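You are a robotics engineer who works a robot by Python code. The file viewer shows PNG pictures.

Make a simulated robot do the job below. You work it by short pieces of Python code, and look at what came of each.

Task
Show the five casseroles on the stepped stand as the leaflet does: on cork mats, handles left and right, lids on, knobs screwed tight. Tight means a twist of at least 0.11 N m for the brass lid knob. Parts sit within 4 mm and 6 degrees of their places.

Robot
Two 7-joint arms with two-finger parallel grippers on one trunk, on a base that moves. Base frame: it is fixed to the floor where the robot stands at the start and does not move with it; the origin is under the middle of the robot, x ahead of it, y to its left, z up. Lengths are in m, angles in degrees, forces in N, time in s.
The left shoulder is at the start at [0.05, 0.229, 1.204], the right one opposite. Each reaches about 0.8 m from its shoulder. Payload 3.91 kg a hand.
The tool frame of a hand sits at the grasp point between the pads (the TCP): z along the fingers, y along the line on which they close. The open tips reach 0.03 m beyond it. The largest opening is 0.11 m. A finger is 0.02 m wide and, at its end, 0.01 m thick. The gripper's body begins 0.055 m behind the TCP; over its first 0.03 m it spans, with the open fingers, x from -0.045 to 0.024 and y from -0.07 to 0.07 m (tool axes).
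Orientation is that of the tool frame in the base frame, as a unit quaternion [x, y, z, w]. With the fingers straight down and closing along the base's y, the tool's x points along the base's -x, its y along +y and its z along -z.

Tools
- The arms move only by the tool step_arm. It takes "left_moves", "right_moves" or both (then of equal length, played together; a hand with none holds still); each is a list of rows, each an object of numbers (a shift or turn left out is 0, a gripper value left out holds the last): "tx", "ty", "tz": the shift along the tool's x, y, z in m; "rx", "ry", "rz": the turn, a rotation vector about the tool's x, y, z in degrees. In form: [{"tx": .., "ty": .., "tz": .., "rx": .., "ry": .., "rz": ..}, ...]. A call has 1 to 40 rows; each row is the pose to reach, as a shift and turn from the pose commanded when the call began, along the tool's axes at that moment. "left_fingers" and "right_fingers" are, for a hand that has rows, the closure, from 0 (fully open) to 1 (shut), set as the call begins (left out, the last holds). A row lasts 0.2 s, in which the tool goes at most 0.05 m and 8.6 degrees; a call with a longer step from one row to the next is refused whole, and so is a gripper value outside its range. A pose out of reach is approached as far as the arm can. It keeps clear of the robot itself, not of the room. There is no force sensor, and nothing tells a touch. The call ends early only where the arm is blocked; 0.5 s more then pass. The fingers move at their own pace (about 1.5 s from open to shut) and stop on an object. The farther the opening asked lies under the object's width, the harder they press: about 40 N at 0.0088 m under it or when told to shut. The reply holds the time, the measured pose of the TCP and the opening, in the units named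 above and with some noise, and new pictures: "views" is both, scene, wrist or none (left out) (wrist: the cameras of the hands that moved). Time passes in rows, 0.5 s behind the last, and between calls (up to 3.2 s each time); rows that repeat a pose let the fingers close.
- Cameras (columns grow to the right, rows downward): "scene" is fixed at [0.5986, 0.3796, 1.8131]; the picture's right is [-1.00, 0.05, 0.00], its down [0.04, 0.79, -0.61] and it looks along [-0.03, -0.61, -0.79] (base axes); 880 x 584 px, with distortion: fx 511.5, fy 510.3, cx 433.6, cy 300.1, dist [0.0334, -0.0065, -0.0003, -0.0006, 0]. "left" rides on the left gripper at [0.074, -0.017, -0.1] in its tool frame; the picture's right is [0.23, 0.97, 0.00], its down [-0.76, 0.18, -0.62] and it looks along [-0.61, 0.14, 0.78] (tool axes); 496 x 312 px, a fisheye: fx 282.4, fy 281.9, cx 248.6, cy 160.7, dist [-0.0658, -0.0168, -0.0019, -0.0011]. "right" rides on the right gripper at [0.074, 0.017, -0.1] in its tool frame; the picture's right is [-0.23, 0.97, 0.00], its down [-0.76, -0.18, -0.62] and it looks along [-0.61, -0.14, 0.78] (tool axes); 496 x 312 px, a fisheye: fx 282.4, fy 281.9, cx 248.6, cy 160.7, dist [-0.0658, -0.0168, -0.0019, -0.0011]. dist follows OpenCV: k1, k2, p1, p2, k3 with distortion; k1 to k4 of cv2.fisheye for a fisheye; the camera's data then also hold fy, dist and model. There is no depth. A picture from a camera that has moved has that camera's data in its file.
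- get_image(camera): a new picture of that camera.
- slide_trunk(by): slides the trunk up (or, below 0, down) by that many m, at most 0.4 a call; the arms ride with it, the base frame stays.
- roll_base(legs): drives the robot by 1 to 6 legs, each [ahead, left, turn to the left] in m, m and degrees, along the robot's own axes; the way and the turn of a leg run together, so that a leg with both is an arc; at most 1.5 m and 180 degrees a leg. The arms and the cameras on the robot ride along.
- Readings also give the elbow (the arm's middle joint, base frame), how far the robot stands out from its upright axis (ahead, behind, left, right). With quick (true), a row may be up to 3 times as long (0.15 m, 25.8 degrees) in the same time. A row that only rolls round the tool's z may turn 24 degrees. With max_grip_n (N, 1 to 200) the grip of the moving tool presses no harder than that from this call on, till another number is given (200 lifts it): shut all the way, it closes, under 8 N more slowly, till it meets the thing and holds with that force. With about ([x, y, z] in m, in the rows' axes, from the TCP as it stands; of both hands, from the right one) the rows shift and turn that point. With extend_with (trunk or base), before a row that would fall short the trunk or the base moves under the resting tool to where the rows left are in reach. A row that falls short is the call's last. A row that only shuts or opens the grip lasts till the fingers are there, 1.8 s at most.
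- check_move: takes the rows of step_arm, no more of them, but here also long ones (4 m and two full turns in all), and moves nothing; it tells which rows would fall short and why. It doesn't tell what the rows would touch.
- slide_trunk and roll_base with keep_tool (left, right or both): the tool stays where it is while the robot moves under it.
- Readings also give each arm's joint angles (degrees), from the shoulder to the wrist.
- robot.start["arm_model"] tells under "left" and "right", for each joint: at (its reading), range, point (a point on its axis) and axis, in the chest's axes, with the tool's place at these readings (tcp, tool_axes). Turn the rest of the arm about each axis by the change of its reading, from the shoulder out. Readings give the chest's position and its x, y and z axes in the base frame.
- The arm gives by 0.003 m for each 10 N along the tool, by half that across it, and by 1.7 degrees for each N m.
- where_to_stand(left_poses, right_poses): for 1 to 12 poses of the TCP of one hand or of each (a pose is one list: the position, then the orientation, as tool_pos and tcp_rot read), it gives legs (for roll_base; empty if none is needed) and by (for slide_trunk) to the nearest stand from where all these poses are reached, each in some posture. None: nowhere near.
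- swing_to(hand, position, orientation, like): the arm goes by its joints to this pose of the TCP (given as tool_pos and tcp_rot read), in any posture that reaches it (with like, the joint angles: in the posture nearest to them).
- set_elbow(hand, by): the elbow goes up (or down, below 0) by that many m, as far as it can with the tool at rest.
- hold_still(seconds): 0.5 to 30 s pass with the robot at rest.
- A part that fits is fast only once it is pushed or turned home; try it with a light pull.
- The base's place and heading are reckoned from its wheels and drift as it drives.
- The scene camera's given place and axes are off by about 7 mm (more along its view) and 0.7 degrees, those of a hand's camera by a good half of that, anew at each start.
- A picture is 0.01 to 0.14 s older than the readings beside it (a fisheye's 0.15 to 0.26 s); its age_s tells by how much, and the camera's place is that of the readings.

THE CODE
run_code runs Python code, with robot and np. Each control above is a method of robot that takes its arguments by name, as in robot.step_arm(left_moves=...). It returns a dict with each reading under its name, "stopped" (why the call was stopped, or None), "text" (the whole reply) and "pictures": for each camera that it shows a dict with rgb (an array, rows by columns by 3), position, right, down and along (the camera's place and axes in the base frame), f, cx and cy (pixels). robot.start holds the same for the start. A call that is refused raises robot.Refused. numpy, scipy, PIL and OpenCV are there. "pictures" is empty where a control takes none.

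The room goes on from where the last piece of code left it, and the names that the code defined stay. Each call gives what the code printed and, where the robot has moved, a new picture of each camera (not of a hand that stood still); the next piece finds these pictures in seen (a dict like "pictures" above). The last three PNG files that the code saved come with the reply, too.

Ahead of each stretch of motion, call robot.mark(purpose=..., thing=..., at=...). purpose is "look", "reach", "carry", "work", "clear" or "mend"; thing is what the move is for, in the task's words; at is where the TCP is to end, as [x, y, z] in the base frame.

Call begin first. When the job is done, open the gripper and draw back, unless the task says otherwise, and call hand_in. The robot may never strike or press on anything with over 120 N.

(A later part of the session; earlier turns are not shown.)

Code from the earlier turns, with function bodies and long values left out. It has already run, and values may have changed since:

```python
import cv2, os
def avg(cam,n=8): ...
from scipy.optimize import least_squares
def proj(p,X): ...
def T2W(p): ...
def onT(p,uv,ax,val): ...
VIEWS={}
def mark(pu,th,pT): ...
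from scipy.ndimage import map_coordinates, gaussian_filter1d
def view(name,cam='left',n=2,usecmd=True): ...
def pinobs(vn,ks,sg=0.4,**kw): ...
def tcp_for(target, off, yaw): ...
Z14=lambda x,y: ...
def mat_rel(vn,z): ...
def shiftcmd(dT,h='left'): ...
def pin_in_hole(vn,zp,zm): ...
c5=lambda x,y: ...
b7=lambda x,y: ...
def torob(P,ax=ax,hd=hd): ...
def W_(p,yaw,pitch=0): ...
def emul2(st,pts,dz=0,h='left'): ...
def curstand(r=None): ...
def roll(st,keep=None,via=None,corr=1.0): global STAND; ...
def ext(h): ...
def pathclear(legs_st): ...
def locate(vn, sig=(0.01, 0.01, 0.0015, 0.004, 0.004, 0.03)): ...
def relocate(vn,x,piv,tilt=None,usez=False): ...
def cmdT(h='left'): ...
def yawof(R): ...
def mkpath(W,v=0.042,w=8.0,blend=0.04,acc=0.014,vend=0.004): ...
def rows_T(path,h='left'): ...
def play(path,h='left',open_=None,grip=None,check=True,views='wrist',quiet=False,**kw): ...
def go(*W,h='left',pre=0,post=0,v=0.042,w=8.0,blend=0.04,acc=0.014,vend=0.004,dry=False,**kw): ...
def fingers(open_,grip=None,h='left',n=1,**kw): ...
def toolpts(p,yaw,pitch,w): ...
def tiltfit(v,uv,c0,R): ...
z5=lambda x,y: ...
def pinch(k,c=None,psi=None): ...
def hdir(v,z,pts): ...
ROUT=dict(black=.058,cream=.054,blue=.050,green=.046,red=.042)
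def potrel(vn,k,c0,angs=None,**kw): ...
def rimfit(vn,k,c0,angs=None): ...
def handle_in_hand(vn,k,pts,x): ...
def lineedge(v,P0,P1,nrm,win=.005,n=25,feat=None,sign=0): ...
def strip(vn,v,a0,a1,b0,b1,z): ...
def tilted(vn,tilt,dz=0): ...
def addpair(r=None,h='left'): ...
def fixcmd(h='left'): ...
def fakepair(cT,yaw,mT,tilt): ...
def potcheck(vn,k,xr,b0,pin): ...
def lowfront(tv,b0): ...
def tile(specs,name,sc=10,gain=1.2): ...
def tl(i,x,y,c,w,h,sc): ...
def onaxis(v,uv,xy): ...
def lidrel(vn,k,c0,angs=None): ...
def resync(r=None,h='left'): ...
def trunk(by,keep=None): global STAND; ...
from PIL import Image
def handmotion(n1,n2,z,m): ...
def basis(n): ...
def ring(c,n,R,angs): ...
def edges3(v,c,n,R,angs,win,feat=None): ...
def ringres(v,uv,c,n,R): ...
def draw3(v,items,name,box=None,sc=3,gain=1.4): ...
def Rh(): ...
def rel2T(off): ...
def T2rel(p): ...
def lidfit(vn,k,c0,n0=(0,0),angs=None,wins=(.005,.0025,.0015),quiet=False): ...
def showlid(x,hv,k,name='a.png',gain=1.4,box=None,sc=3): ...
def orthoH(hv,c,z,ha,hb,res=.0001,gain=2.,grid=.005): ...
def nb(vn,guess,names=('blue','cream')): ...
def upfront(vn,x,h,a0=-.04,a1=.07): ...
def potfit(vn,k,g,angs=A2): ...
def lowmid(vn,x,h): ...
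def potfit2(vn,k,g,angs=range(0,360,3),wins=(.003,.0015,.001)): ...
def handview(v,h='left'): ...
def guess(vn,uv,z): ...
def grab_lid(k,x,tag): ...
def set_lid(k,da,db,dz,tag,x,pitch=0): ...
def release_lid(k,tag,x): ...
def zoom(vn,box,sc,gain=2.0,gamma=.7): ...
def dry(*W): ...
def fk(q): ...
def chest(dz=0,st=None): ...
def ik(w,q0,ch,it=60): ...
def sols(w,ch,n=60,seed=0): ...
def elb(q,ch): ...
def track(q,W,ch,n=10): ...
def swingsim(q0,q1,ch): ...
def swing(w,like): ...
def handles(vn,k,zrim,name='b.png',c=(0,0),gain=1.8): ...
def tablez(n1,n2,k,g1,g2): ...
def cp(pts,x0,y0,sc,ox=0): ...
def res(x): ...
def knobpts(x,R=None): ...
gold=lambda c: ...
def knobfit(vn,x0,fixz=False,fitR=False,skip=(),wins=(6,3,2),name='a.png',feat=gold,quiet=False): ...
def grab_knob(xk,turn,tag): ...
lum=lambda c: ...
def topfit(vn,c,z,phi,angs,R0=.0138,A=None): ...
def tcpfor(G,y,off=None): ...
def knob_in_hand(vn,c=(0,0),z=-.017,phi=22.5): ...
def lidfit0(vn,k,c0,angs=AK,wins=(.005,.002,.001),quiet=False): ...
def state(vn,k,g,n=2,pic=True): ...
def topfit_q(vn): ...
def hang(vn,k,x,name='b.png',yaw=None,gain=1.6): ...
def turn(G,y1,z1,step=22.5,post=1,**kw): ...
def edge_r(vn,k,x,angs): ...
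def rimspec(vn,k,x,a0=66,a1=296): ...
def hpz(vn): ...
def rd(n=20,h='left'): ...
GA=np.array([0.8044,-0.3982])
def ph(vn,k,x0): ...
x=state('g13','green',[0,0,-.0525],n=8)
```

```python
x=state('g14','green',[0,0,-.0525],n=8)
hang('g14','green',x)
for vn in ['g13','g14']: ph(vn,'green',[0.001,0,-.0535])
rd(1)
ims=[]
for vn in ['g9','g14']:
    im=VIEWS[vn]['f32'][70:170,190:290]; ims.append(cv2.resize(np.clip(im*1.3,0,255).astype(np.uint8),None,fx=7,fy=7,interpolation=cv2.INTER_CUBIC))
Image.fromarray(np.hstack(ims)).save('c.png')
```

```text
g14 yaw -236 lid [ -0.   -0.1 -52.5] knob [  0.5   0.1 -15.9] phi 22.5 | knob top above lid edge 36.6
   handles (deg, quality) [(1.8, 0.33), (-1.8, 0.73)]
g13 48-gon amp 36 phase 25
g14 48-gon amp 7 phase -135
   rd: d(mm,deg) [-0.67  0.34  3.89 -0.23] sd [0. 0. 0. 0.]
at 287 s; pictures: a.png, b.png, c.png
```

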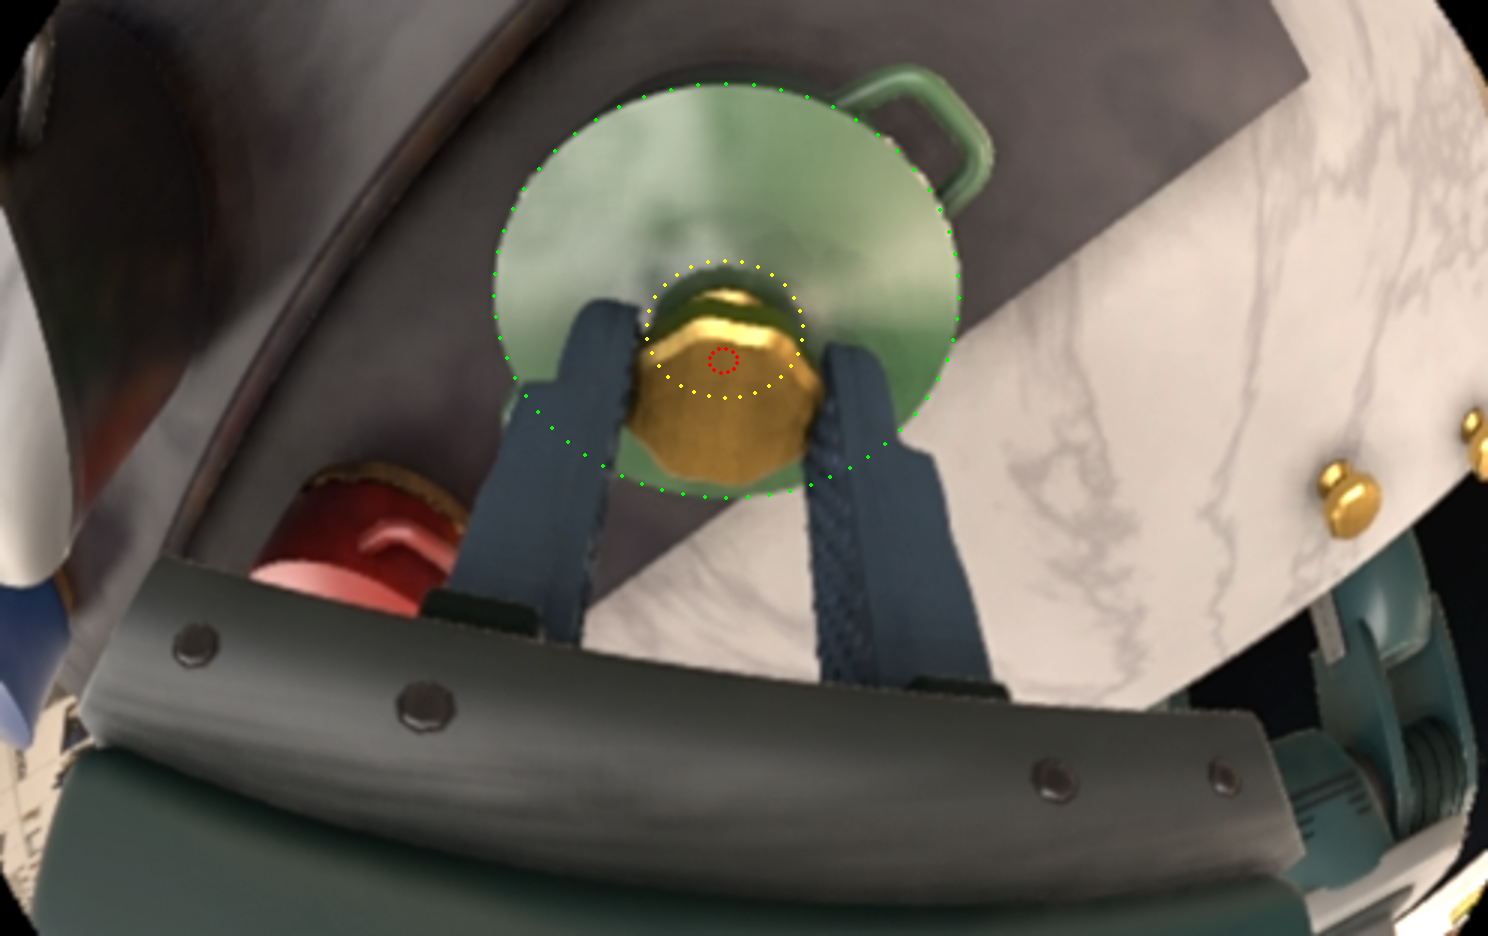

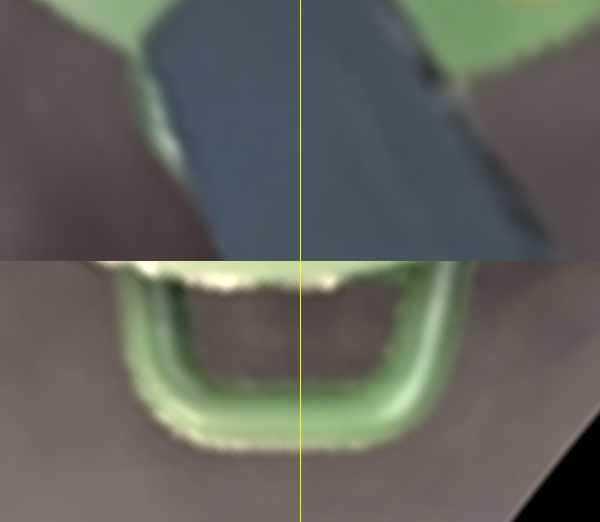

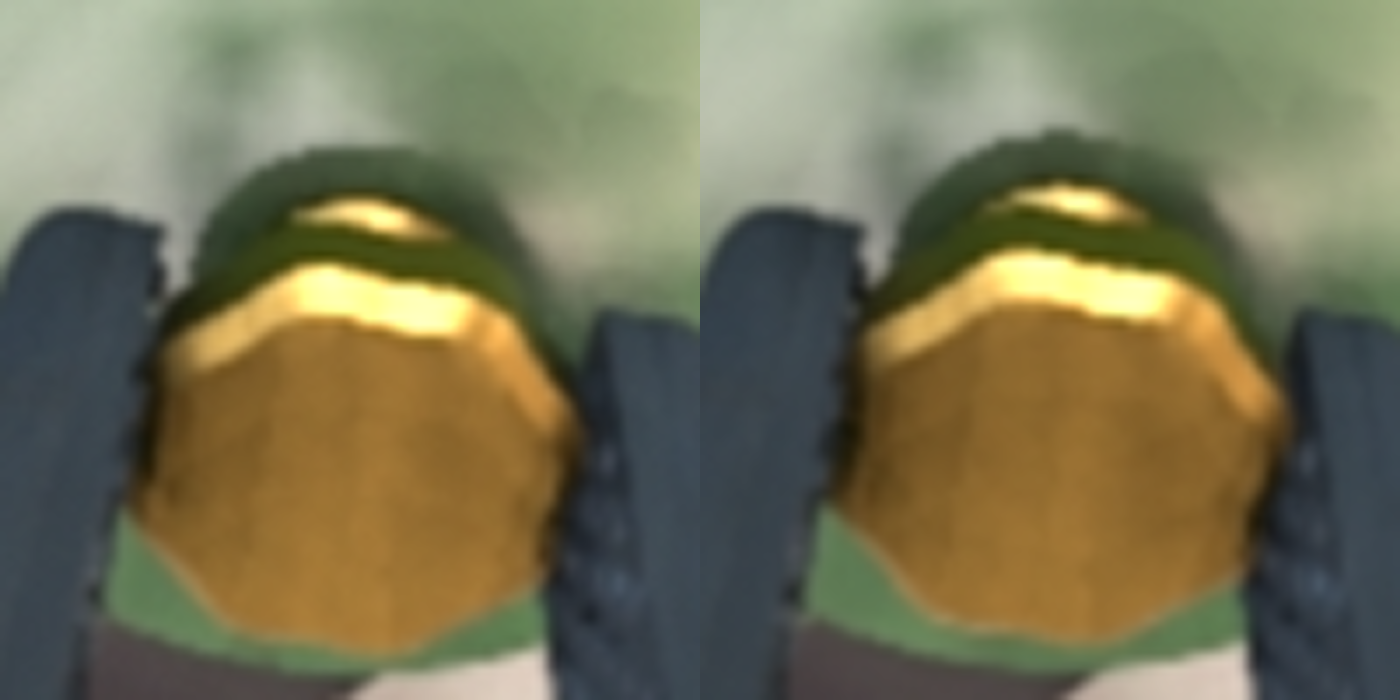

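```python
def leaf(vn,res=.0004):
    v=VIEWS[vn]; P0=np.array([1.006,0.38,1.065]); u=np.array([0,-1,0.]); w=np.array([.86-1.006,0,.80-1.065]); L=np.linalg.norm(w); w/=L
    s=np.arange(-.01,.43,res); t=np.arange(-.01,L+.01,res); P=P0+s[None,:,None]*u+t[:,None,None]*w
    X=T2W(P.reshape(-1,3)); uv=proj(v,X).astype(np.float32).reshape(len(t),len(s),2)
    front=((X-v['position'])@v['along']>0).reshape(len(t),len(s))
    im=cv2.remap(v['f32'].astype(np.float32),uv[...,0],uv[...,1],cv2.INTER_CUBIC)*front[...,None]; return np.clip(im*1.3,0,255).astype(np.uint8)
sc=[]
Pc=T2W(np.array([[.90,.24,.88]]))
for vn,v in VIEWS.items():
    try:
        if v.get('cam')=='scene': continue
        uv=proj(v,Pc)[0]; d=Pc[0]-v['position']
        if d@v['along']>0 and 20<uv[0]<476 and 10<uv[1]<200: sc.append((round(float(np.linalg.norm(d)),3),vn,np.round(uv)))
    except Exception as e: pass
print(sorted(sc,key=lambda s:s[0])[:8])
r=avg('scene',10); r['cam']='scene'
im=r['f32'][210:480,110:350]; Image.fromarray(cv2.resize(np.clip(im*1.4,0,255).astype(np.uint8),None,fx=4,fy=4,interpolation=cv2.INTER_CUBIC)).save('a.png')
if sc: Image.fromarray(leaf(sorted(sc,key=lambda s:s[0])[0][1])).save('b.png')
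```

```text
[(0.463, 'lk11', array([470., 199.]))]
at 287 s; pictures: a.png, b.png
```

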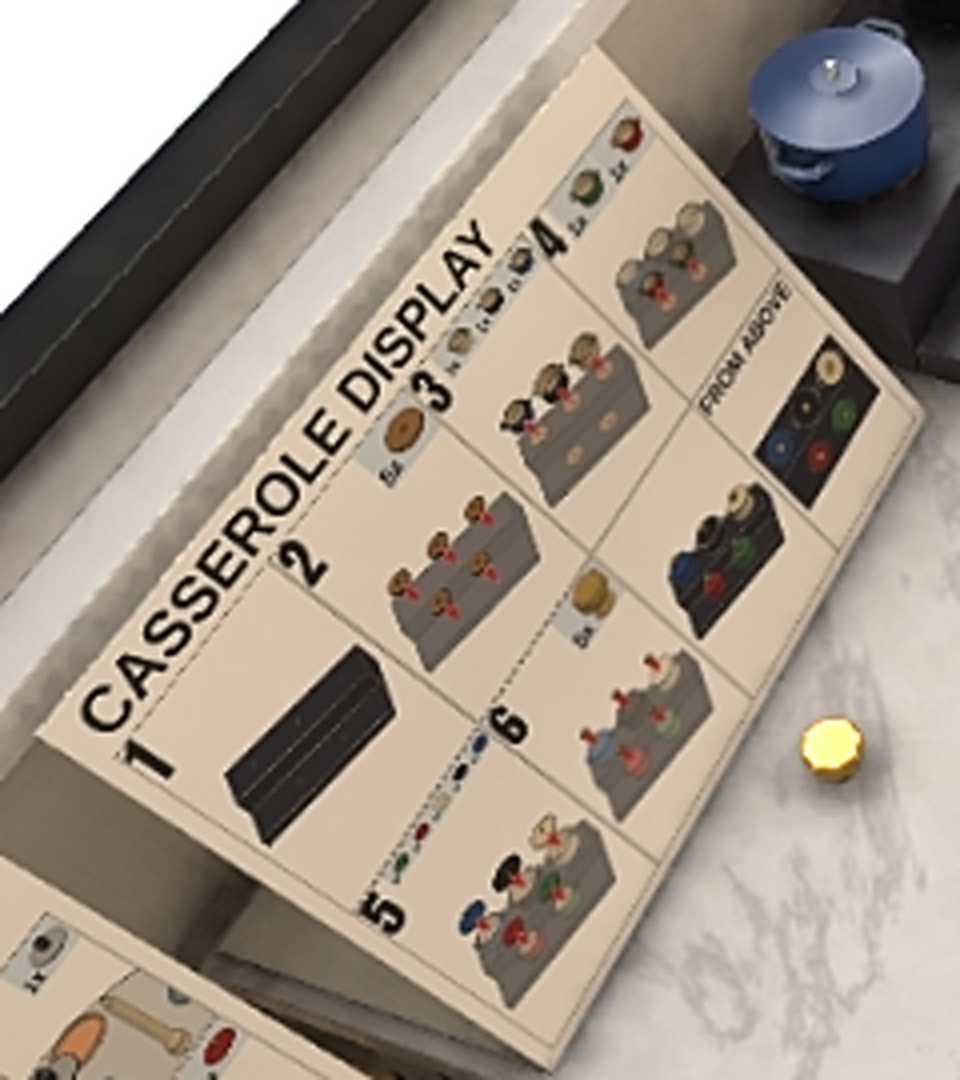

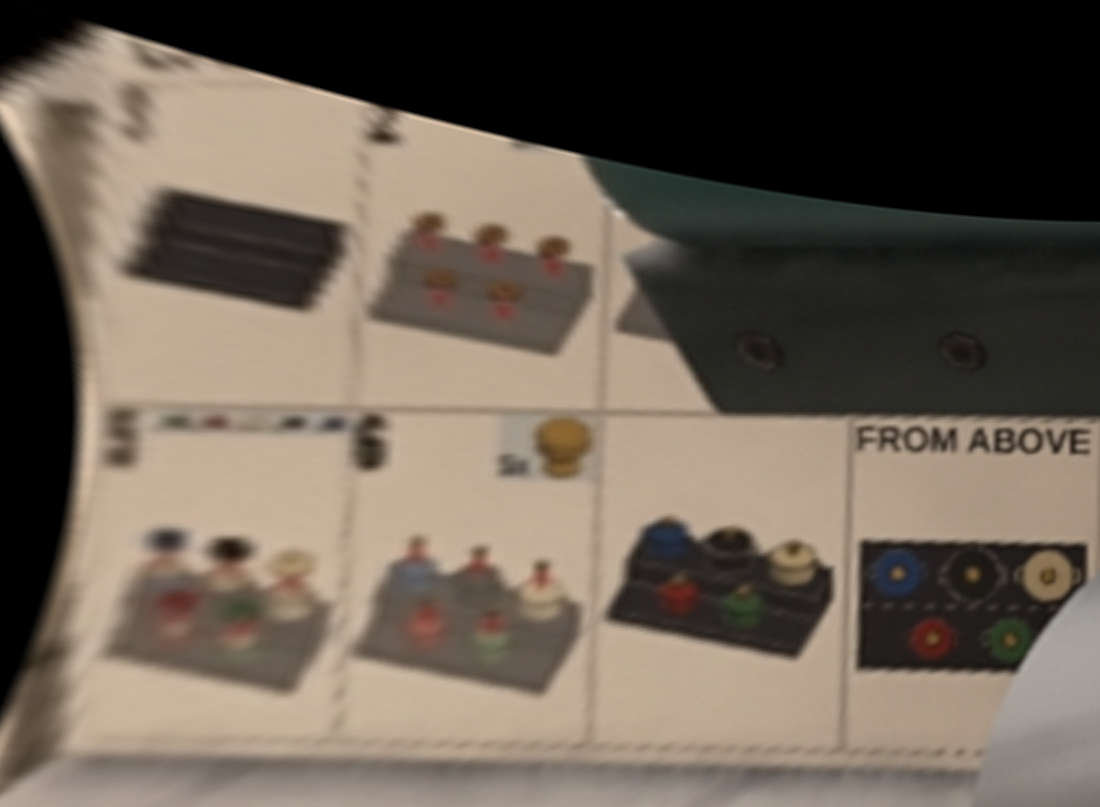

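```python
def planeH(v,pts,regs):
    # 3D points in hand frame from plane heights
    return np.array([onT(v,p[None],2,z)[0] for p,z in zip(pts,regs)])
m=np.zeros((312,496),np.uint8)
cv2.fillPoly(m,[np.array([[345,120],[445,40],[490,60],[490,135],[385,225],[335,220]])],255)
Image.fromarray(np.where(m[...,None]>0,VIEWS['g14']['rgb'],VIEWS['g14']['rgb']//3)).resize((992,624)).save('a.png')
handmotion('g14','g9',0.80-.9360-.0036,m)
handmotion('g14','g7',0.80-.9360-.0036,m)
# add the step corner & red pot
def match(n1,n2,pts,w=9):
    g1=cv2.cvtColor(VIEWS[n1]['rgb'],cv2.COLOR_RGB2GRAY); g2=cv2.cvtColor(VIEWS[n2]['rgb'],cv2.COLOR_RGB2GRAY)
    p2,st,err=cv2.calcOpticalFlowPyrLK(g1,g2,np.array(pts,np.float32)[:,None],None,winSize=(2*w+1,2*w+1),maxLevel=2); return p2[:,0]
pts=np.array([[435,26],[449,165],[130,180],[112,160],[318,40],[300,25],[20,185],[60,180],[400,140],[370,190]],float)
p2=match('g14','g9',pts); print(np.round(p2-pts,2))
```

```text
hand motion mm [-1.1  0.4  2. ] deg [ 0.35 -0.05 -0.02] 0.15531650815593423 49
hand motion mm [-1.   0.   1.8] deg [0.2  0.05 1.07] 0.04199408876314692 49
[[-2.8  -0.27]
 [-2.17 -1.23]
 [ 0.39 -1.19]
 [-0.47 -0.24]
 [-2.6   0.25]
 [-2.64 -0.11]
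 [ 1.55 -1.04]
 [ 0.67 -0.08]
 [-5.89 32.31]
 [-2.29 -1.6 ]]
at 287 s; pictures: a.png
```

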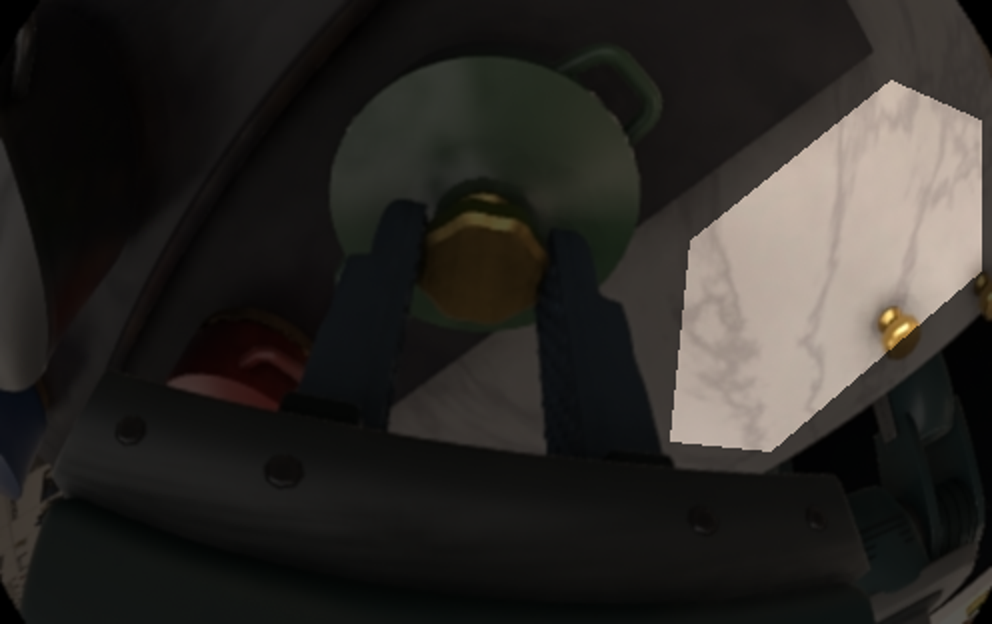

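```python
play(np.array([np.r_[GA,0.937,-236,0],np.r_[GA,0.9405,-236,0],np.r_[GA,0.9405,-236,0]]))
```

```text
t 288.1 stop None | meas [ 0.8045 -0.3978  0.9392] yaw 123.90 tilt [0.03 0.11] | cmd [   0.8044   -0.3982    0.9405 -236.    ] | d(mm) [ 0.1  0.4 -1.3] | w 0.0307 
   q [83.3, 55.5, -99.8, 98.6, 83.7, -75.5, -163.2] elbow [ 0.6987 -0.1283  1.2062] chest z 1.2327
at 288 s; pictures: scene, left
```

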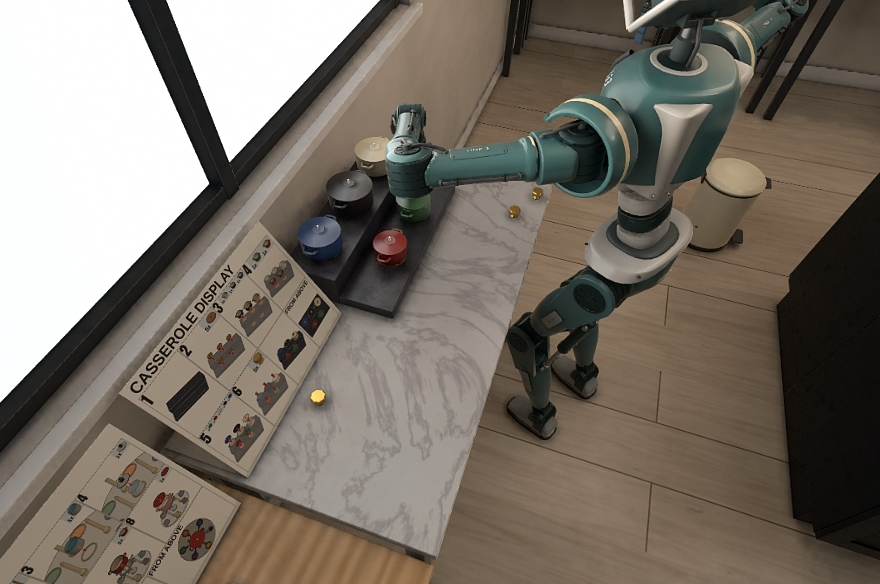

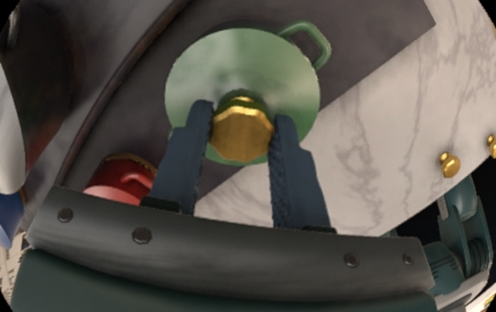

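```python
x=state('g15','green',[0,0,-.054],n=8)
hang('g15','green',x); rd(1); ph('g15','green',x)
handmotion('g14','g15',0.80-.9360-.0036,m)
print(np.round(match('g14','g15',pts)-pts,2))
```

```text
g15 yaw -236 lid [ -0.   -0.1 -52.5] knob [  0.6   0.1 -15.9] phi 22.0 | knob top above lid edge 36.6
   handles (deg, quality) [(0.9, 0.22), (-1.1, 0.71)]
   rd: d(mm,deg) [-0.77  1.97 -0.8   0.01] sd [0. 0. 0. 0.]
g15 48-gon amp 6 phase -145
hand motion mm [ 0.5 -0.7  2.4] deg [-0.04 -0.1  -0.07] 0.14960559629507486 49
[[ -0.45  -1.25]
 [ -0.11  -1.65]
 [  1.16  -1.42]
 [  0.24  -0.65]
 [  0.17  -1.24]
 [  0.42  -1.45]
 [  0.91  -1.36]
 [  0.4    0.03]
 [  4.83 -22.94]
 [  0.62  -1.61]]
at 288 s; pictures: a.png, b.png
```

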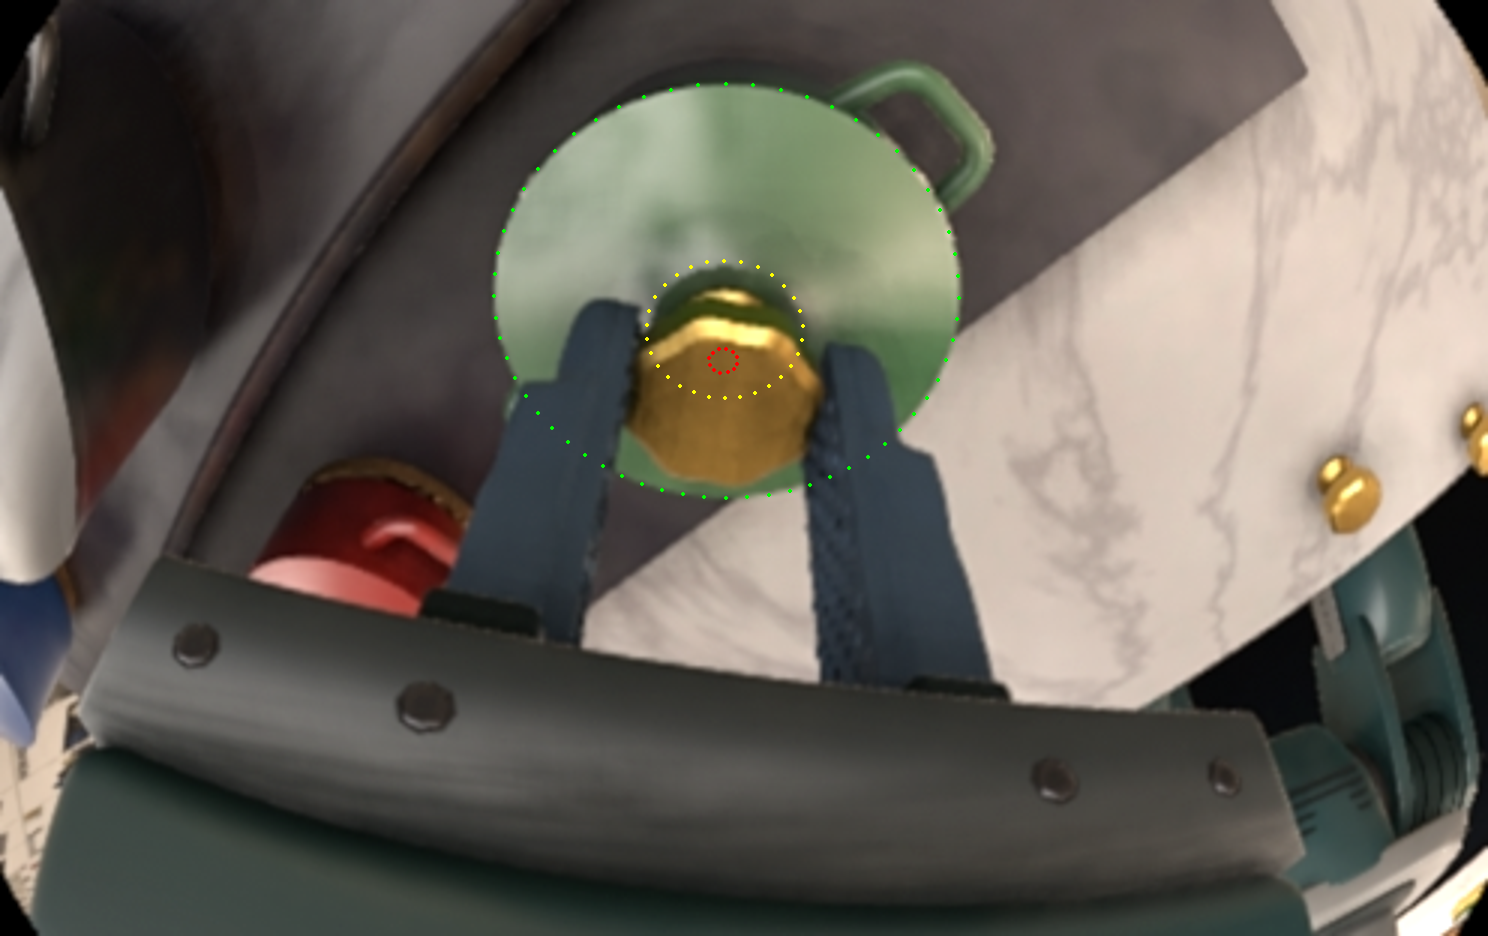

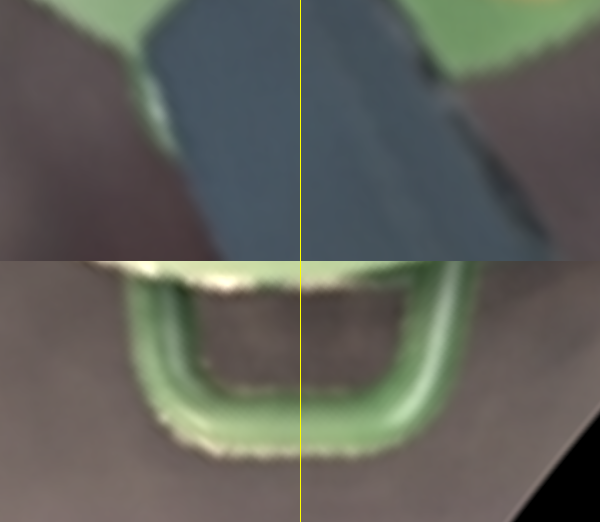

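```python
def polar(vn,k,x,r0=.014,r1=None,a0=60,a1=300,da=.25,dr=.00025):
    hv=handview(VIEWS[vn]); R=ROUT[k]+.0005; r1=r1 or R+.003; rr=np.arange(r0,r1,dr); A=np.arange(a0,a1,da)
    z=x[2]+np.clip((R-rr)/(R-.0135),0,1)*.0085
    P=np.stack([x[0]+rr[:,None]*np.cos(np.radians(A)),x[1]+rr[:,None]*np.sin(np.radians(A)),np.repeat(z[:,None],len(A),1)],-1)
    uv=proj(hv,T2W(P.reshape(-1,3))).astype(np.float32).reshape(len(rr),len(A),2)
    return cv2.remap(VIEWS[vn]['f32'].astype(np.float32),uv[...,0],uv[...,1],cv2.INTER_CUBIC).mean(2),rr,A
ims=[]; PP={}
for vn in ['g3','g4','g5','g6','g9','g12','g13','g14','g15']:
    xx,_=lidfit0(vn,'green',[0.001,0,-.0535],quiet=True); im,rr,A=polar(vn,'green',xx)
    hp=gaussian_filter1d(im,2,axis=1)-gaussian_filter1d(im,16,axis=1); PP[vn]=(hp,rr,A)
    ims.append(np.clip(128+hp*40,0,255))
Image.fromarray(np.vstack(ims).astype(np.uint8)).save('a.png')
```

```text
at 288 s; pictures: a.png
```

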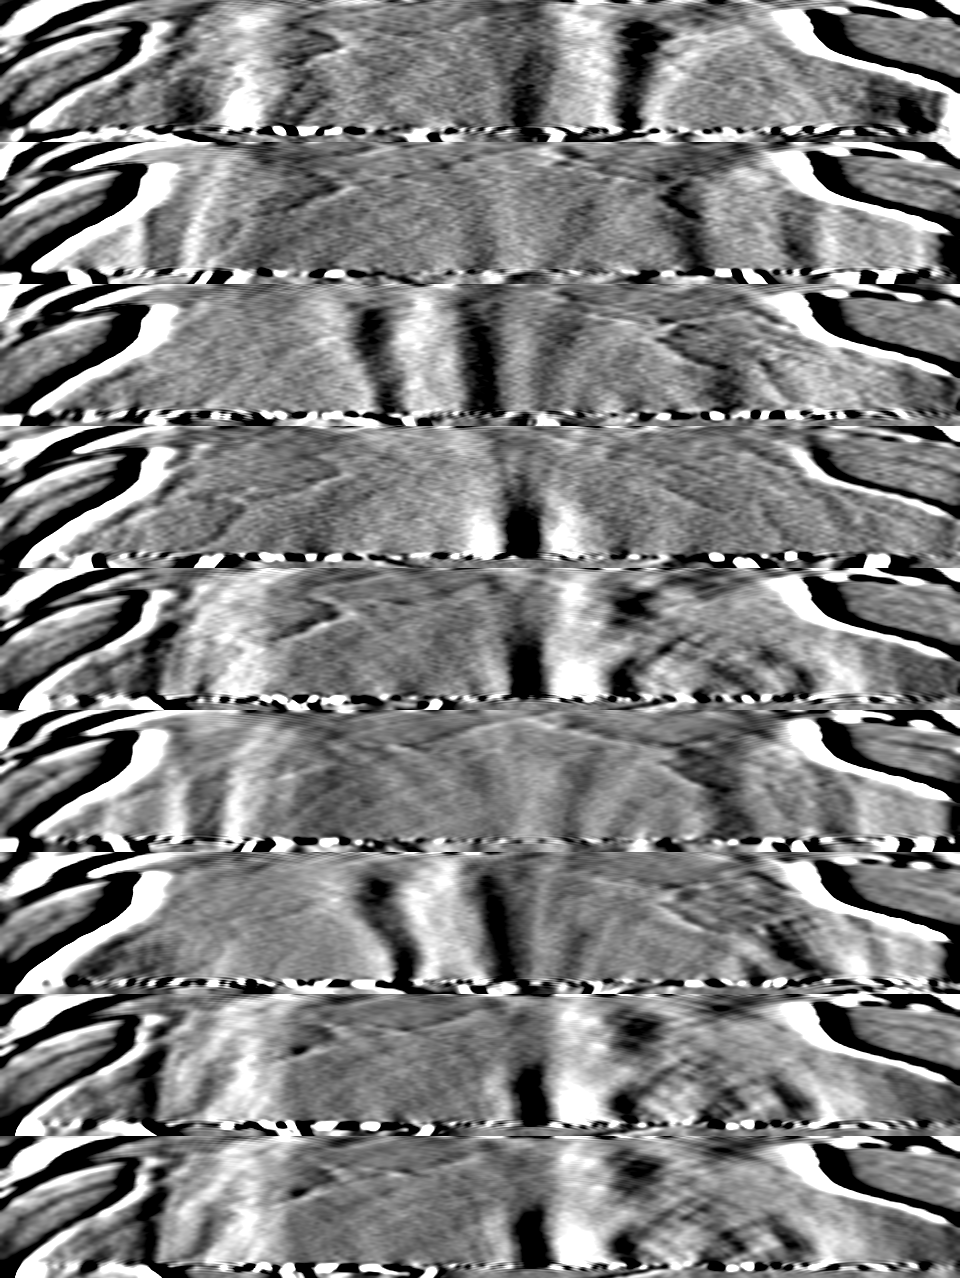

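```python
def prof(vn,k,x,a0=66,a1=296):
    hv=handview(VIEWS[vn]); R=ROUT[k]+.0005; A=np.arange(a0,a1,.25); rr=np.arange(-.0016,.00161,.00005)
    P=np.stack([x[0]+(R+rr[:,None])*np.cos(np.radians(A)),x[1]+(R+rr[:,None])*np.sin(np.radians(A)),np.full((len(rr),len(A)),x[2])],-1)
    uv=proj(hv,T2W(P.reshape(-1,3))).astype(np.float32).reshape(len(rr),len(A),2)
    from scipy.ndimage import map_coordinates
    im=np.stack([map_coordinates(VIEWS[vn]['f32'][...,c],[uv[...,1],uv[...,0]],order=3) for c in range(3)],-1)
    ins=gaussian_filter1d(im[:6].mean(0),12,axis=0); out=gaussian_filter1d(im[-6:].mean(0),12,axis=0); d=ins-out
    al=((im-out)*d).sum(-1)/((d*d).sum(-1)+1e-6); e=al[12:-12].sum(0)*.00005
    e=e-gaussian_filter1d(e,20); w=np.linalg.norm(d,axis=1); return A,e,w,im
grp={1:(['g3','g4','g5','g6','g7','g8','g9'],[.0016,.0001,-.0542]),2:(['g11','g12','g13','g14','g15'],[0,-.0001,-.0526])}
ims=[]
for g,(vs,x0) in grp.items():
    E=[];Wt=[]
    for vn in vs:
        A,e,w,im=prof(vn,'green',x0); e=np.clip(e,-.00015,.00015); E.append(e); ww=np.clip((w-25)/40,0,1); Wt.append(ww); ims.append(np.clip(im*1.3,0,255))
        F=(e*ww*np.exp(-48j*np.radians(A))).sum()/ww.sum()*2; print(vn,'amp %.0f ph %.0f rms %.0f'%(abs(F)*1e6,np.degrees(np.angle(F)),e.std()*1e6))
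    print(np.round(np.corrcoef(np.array(E)*np.array(Wt)),2))
Image.fromarray(np.vstack(ims).astype(np.uint8)).resize((1380,1170),Image.BICUBIC).save('a.png')
```

```text
g3 amp 42 ph -84 rms 92
g4 amp 30 ph -81 rms 99
g5 amp 28 ph -22 rms 87
g6 amp 38 ph -30 rms 102
g7 amp 30 ph -177 rms 88
g8 amp 29 ph 113 rms 81
g9 amp 28 ph 112 rms 81
[[1.   0.19 0.23 0.24 0.17 0.13 0.13]
 [0.19 1.   0.16 0.18 0.15 0.1  0.1 ]
 [0.23 0.16 1.   0.6  0.22 0.24 0.24]
 [0.24 0.18 0.6  1.   0.22 0.2  0.21]
 [0.17 0.15 0.22 0.22 1.   0.66 0.66]
 [0.13 0.1  0.24 0.2  0.66 1.   1.  ]
 [0.13 0.1  0.24 0.21 0.66 1.   1.  ]]
g11 amp 17 ph 78 rms 87
g12 amp 37 ph 121 rms 93
g13 amp 36 ph 34 rms 86
g14 amp 13 ph -122 rms 91
g15 amp 14 ph -167 rms 89
[[ 1.    0.21  0.24  0.17  0.18]
 [ 0.21  1.    0.19 -0.07  0.01]
 [ 0.24  0.19  1.    0.16  0.2 ]
 [ 0.17 -0.07  0.16  1.    0.82]
 [ 0.18  0.01  0.2   0.82  1.  ]]
at 288 s; pictures: a.png
```

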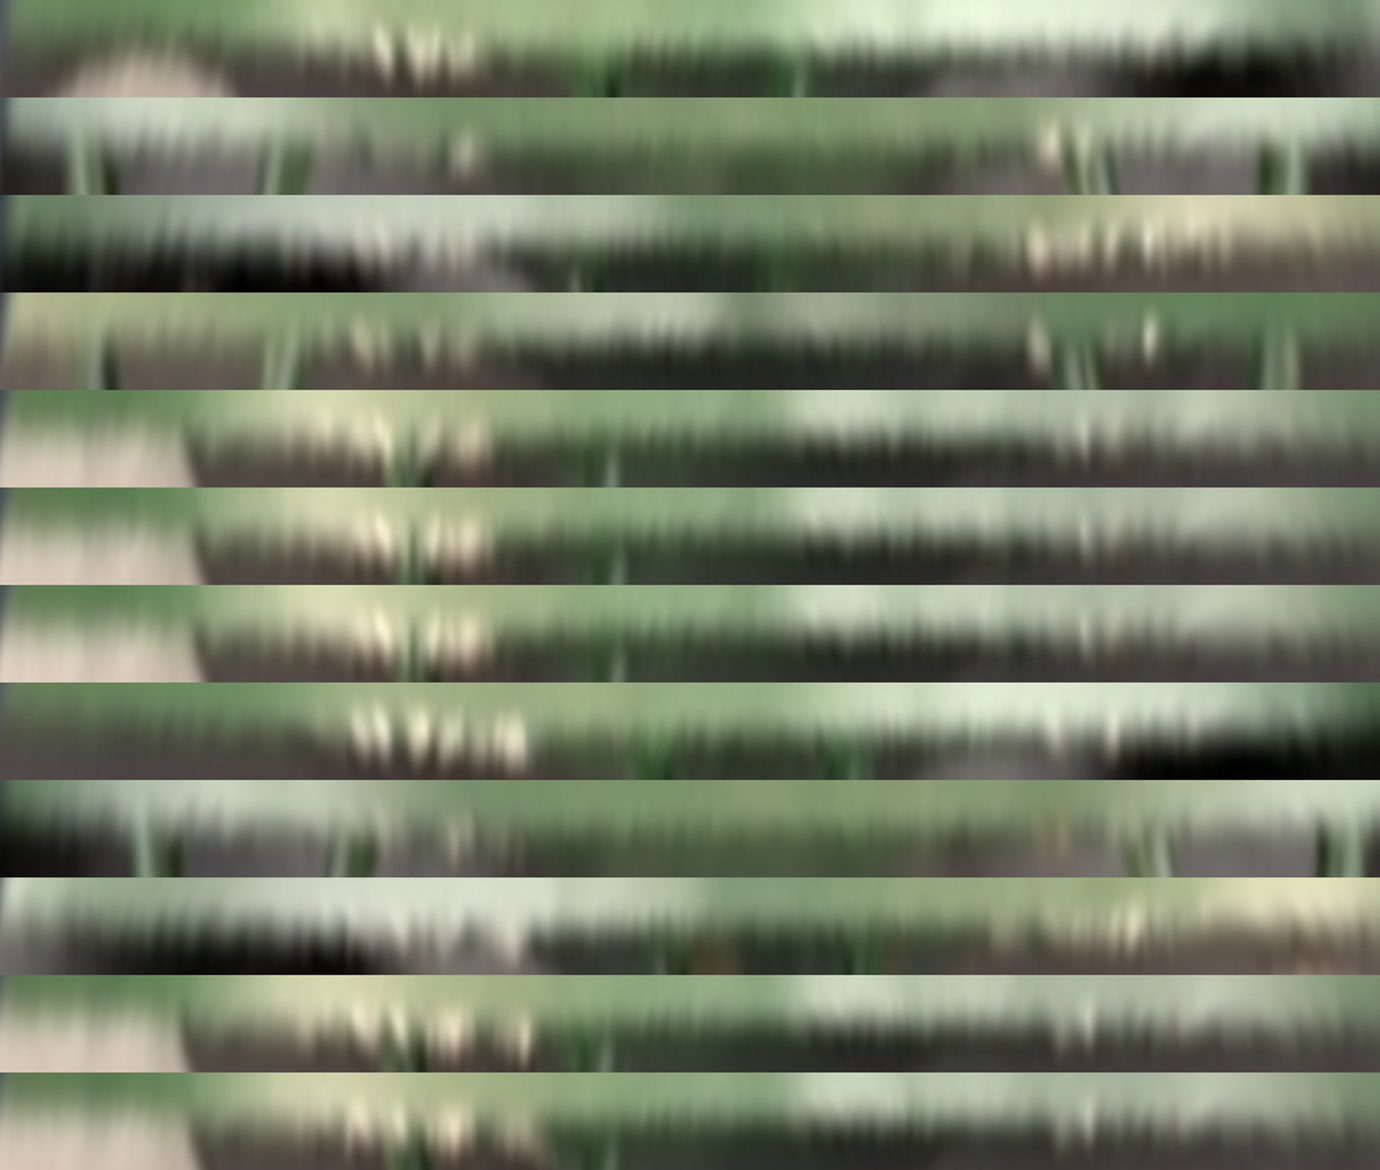

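```python
from scipy.ndimage import map_coordinates
def shift(n1,n2,box):
    x0,y0,x1,y1=box; yy,xx=np.mgrid[y0:y1:.5,x0:x1:.5]
    def g(n,dx=0,dy=0): return np.stack([map_coordinates(cv2.GaussianBlur(VIEWS[n]['f32'],(0,0),.7)[...,c],[yy+dy,xx+dx],order=3) for c in range(3)],-1)
    a=g(n1)
    o=least_squares(lambda p:(g(n2,p[0],p[1])*p[2]+p[3]-a).ravel(),[0,-1.5,1,0],x_scale=[1,1,.1,10],diff_step=None,loss='soft_l1',f_scale=5); return np.round(o.x[:2],2)
B=dict(boss=(222,86,250,95),bossL=(216,93,226,104),foot=(231,96,254,105),headedge=(215,105,260,121),headbot=(222,155,258,165),rimtop=(215,25,265,36),rimL=(160,80,175,110),rimR=(312,85,326,125),rimbot=(212,163,228,169))
for k,b in B.items(): print(k,shift('g9','g15',b),shift('g15','g14',b),shift('g9','g7',b))
hv=handview(VIEWS['g9'])
for k,P in dict(boss=[-.0135+.0017,0,-.0457],foot=[-.011+.0017,0,-.040],headedge=[-.015+.0017,0,-.019],headbot=[.0167,0,-.017],rimtop=[-.0448,0,-.0542],rimL=[0,-.0465,-.0542],rimR=[0,.0465,-.0542]).items():
    P=np.array(P); f=lambda d:proj(hv,T2W((P+d)[None]))[0]; print(k,np.round(f(0*P),1),'per mm x',np.round(f([.001,0,0])-f(0*P),2),'z',np.round(f([0,0,.001])-f(0*P),2))
```

```text
boss [-0.01 -1.5 ] [ 0.15 -0.07] [ 0.45 -0.06]
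bossL [-0.44 -0.78] [ 0.07 -0.11] [ 0.3  -0.52]
foot [ 0.41 -2.13] [-0.05 -0.02] [0.18 0.05]
headedge [ 0.41 -2.22] [ 0.   -0.01] [0.09 0.01]
headbot [ 0.27 -1.28] [ 0.24 -0.  ] [-0.13 -0.05]
rimtop [-0.   -2.25] [ 0.15 -0.02] [ 0.33 -0.02]
rimL [-0.8  -1.61] [ 0.02 -0.24] [ 0.09 -1.31]
rimR [ 1.23 -0.86] [0.06 0.33] [0.05 0.86]
rimbot [-0.3  -0.64] [ 0.05 -1.19] [-0.62 -0.9 ]
boss [245.9  91. ] per mm x [-0.39  1.6 ] z [-0.01  0.73]
foot [244.8  99.4] per mm x [-0.4   1.63] z [-0.01  0.8 ]
headedge [246.3 111.2] per mm x [-0.46  1.85] z [-0.01  1.01]
headbot [233.8 163.5] per mm x [-0.36  1.48] z [-0.07  1.22]
rimtop [259.3  31.9] per mm x [-0.43  1.67] z [0.08 0.35]
rimL [165.5  90. ] per mm x [-0.14  1.48] z [-0.42  0.67]
rimR [314.7 118.5] per mm x [-0.52  1.34] z [0.32 0.79]
at 288 s; pictures: none, as the robot has not moved
```

```python
mark('work','brass lid knob on the green lid',np.r_[GA,0.933])
play(np.array([np.r_[GA,0.9378,-236,0],np.r_[GA,0.9358,-236,0]]),quiet=True)
c=cmdT(); n=14
play(np.array([np.r_[c,0]]*2+[np.r_[c[:3],c[3]+315*i/n,0] for i in range(1,n+1)]),open_=0.044,quiet=True)
fingers(0.0,200)
x=state('g16','green',[0,0,-.0525],n=4,pic=False)
turn(GA,-11,0.9325,post=1)
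```

```text
t 293.5 stop None | meas [ 0.8025 -0.3977  0.9363] yaw 79.07 tilt [-0.23 -0.11] | cmd [ 0.8044 -0.3982  0.9358 79.    ] | d(mm) [-1.9  0.5  0.5] | w 0.0308 
   q [75.6, 55.7, -89.9, 98.3, 80.3, -79.5, 151.2] elbow [ 0.6964 -0.1248  1.1819] chest z 1.2317
g16 yaw 79 lid [  0.4  -0.1 -52.9] knob [  0.2   0.  -16.5] phi 22.0 | knob top above lid edge 36.3
t 294.9 stop None | meas [ 0.8053 -0.3985  0.9365] yaw -11.17 tilt [-0.04  0.34] | cmd [  0.8044  -0.3982   0.9325 -11.    ] | d(mm) [ 0.9 -0.3  4. ] | w 0.0308 
   q [77.5, 55.4, -92.5, 98.1, 80.9, -78.7, 61.3] elbow [ 0.6992 -0.1252  1.1884] chest z 1.2313
at 295 s; pictures: scene, left
```

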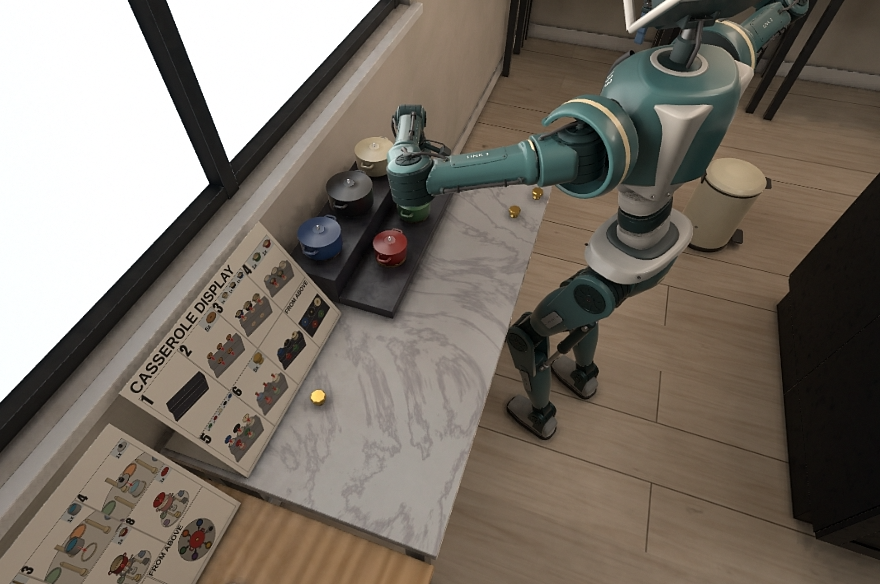

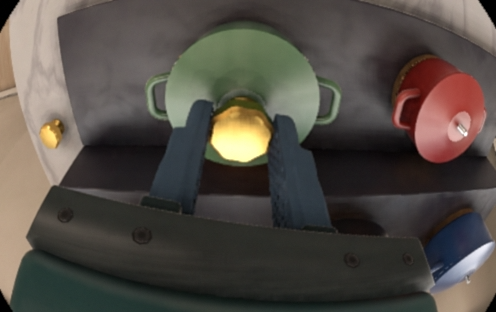

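```python
def gapchg(n1,n2):
    s={k:shift(n1,n2,B[k]) for k in ['boss','foot','headedge','headbot','rimtop','rimL','rimR']}
    # unknowns dx, dz_knob, dz_lid (mm)
    A_=np.array([[1.6,0,.73],[1.63,.8,0],[1.85,1.01,0],[1.48,1.22,0],[1.67,0,.35],[-.38,0,.74]])
    b_=np.array([s['boss'][1],s['foot'][1],s['headedge'][1],s['headbot'][1],s['rimtop'][1],s['rimR'][0]-s['rimL'][0]])
    w=np.array([.5,1,1,1,1,1]); p=np.linalg.lstsq(A_*w[:,None],b_*w,rcond=None)[0]
    print(n1,'->',n2,'dx %.2f knob dz %.2f lid dz %.2f  closed by %.2f mm'%(*p,p[2]-p[1]),'res',np.round(A_@p-b_,2))
x=state('g17','green',[0,0,-.0525],n=8); hang('g17','green',x); rd(1)
gapchg('g9','g15'); gapchg('g4','g12'); gapchg('g12','g17'); gapchg('g3','g11'); gapchg('g11','g16'); gapchg('g5','g13')
```

```text
g17 yaw -11 lid [  0.5   0.  -52.7] knob [  0.2  -0.  -16.3] phi 22.6 | knob top above lid edge 36.4
   handles (deg, quality) [(-2.6, 0.61), (1.2, 0.51)]
   rd: d(mm,deg) [ 2.01 -1.58  3.15 -0.05] sd [0. 0. 0. 0.]
g9 -> g15 dx -1.76 knob dz 1.04 lid dz 1.85  closed by 0.82 mm res [ 0.04  0.09  0.01 -0.06 -0.04  0.01]
g4 -> g12 dx -1.58 knob dz 0.77 lid dz 1.31  closed by 0.55 mm res [ 0.13 -0.13 -0.13  0.19  0.05 -0.06]
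g12 -> g17 dx 0.43 knob dz -0.71 lid dz 0.22  closed by 0.92 mm res [-0.2  -0.06  0.13 -0.07  0.03  0.03]
g3 -> g11 dx -1.94 knob dz 1.03 lid dz 2.90  closed by 1.87 mm res [ 0.51 -0.08 -0.45  0.43  0.05 -0.15]
g11 -> g16 dx 0.42 knob dz -0.63 lid dz -0.09  closed by 0.54 mm res [ 0.69 -0.04  0.01  0.01 -0.18 -0.09]
g5 -> g13 dx -1.63 knob dz 0.52 lid dz 1.39  closed by 0.87 mm res [-0.51  0.44  0.1  -0.37 -0.05  0.15]
at 295 s; pictures: a.png, b.png
```

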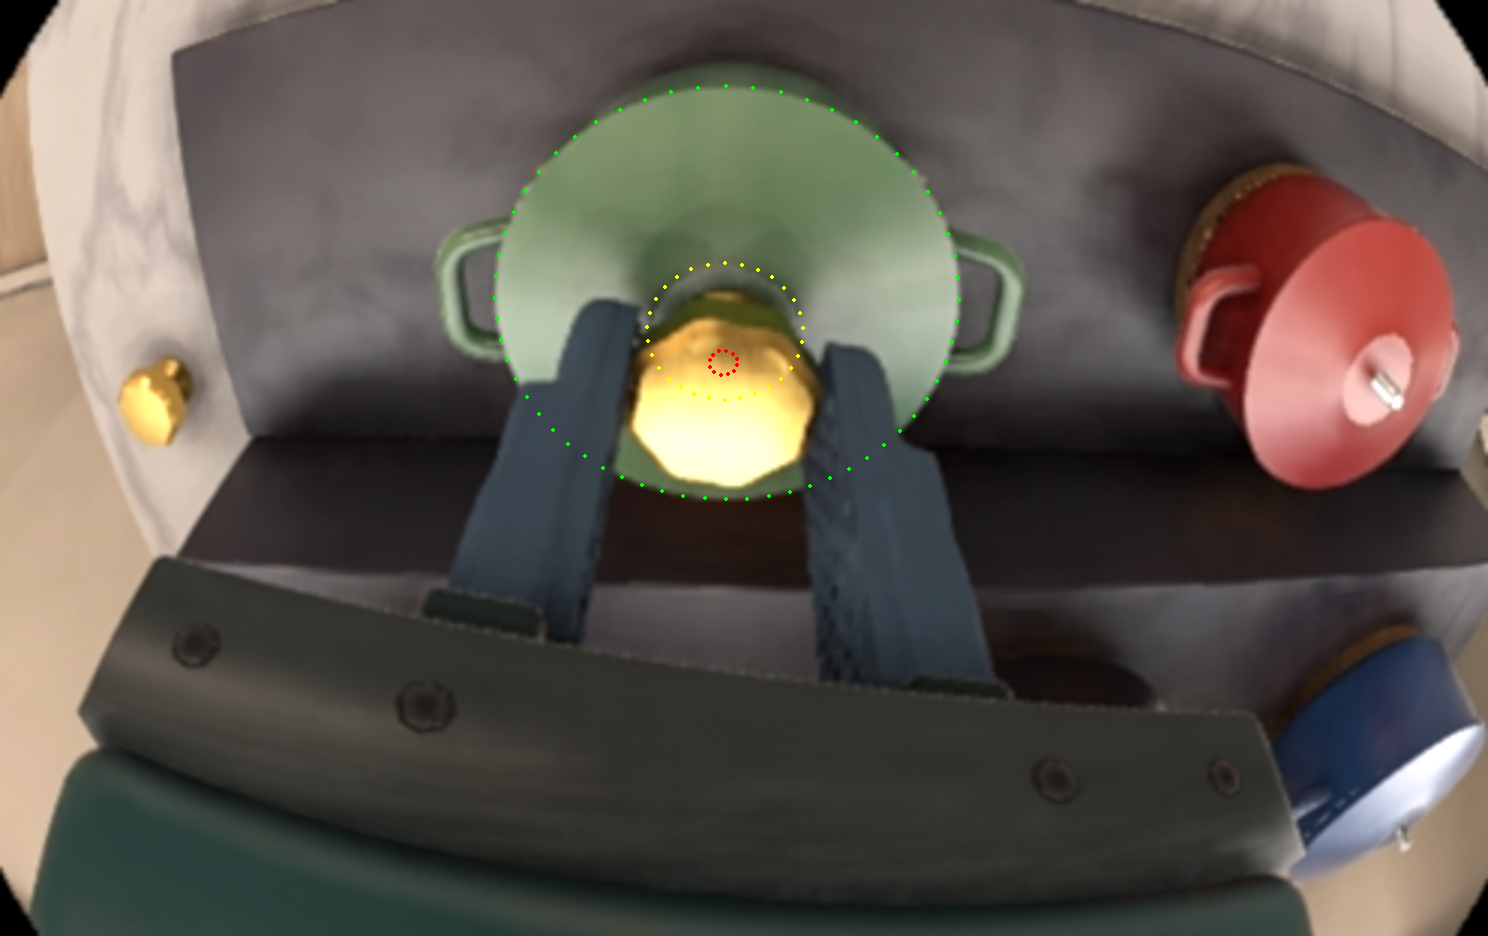

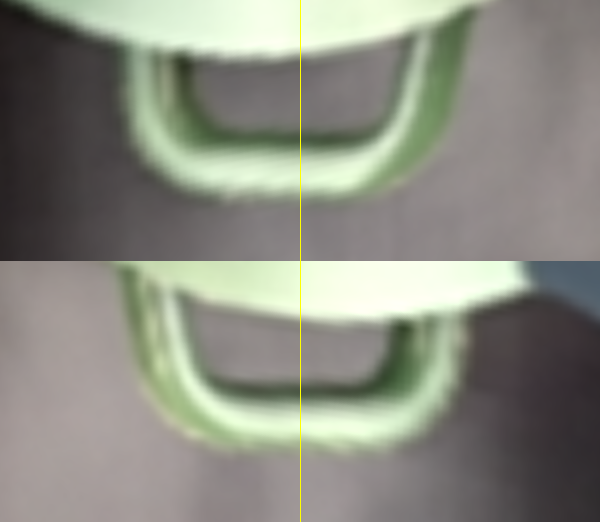

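```python
turn(GA,-104.75,0.9328,post=0)
```

```text
t 296.3 stop None | meas [ 0.8049 -0.3986  0.9362] yaw -104.93 tilt [ 0.09 -0.07] | cmd [   0.8044   -0.3982    0.9328 -104.75  ] | d(mm) [ 0.5 -0.4  3.4] | w 0.0308 
   q [80.5, 55.4, -96.9, 98.3, 82.3, -76.1, -32.2] elbow [ 0.6973 -0.1262  1.1973] chest z 1.2336
at 296 s; pictures: scene, left
```

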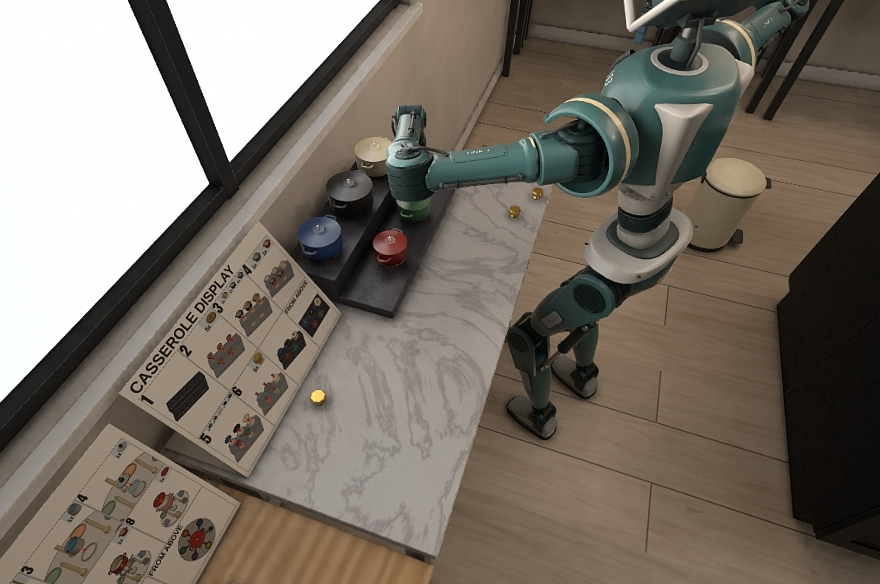

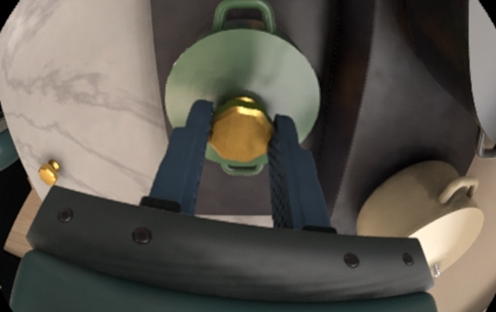

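```python
x=state('g18','green',[0,0,-.0525],n=6,pic=False); hang('g18','green',x,name=None); rd(1)
gapchg('g13','g18'); gapchg('g17','g18')
```

```text
g18 yaw -105 lid [  0.4   0.  -52.3] knob [  1.    0.1 -17.1] phi 23.0 | knob top above lid edge 35.2
   handles (deg, quality) [(-2.5, 0.62), (-2.4, 0.57)]
   rd: d(mm,deg) [ 0.08 -2.09  2.67 -0.08] sd [0. 0. 0. 0.]
g13 -> g18 dx 0.39 knob dz -0.56 lid dz 0.28  closed by 0.84 mm res [ 0.44 -0.01  0.02 -0.01 -0.12 -0.05]
g17 -> g18 dx -0.21 knob dz 0.30 lid dz 0.25  closed by -0.05 mm res [ 1.21 -0.48  0.31  0.06 -0.26 -0.18]
at 296 s; pictures: none, as the robot has not moved
```

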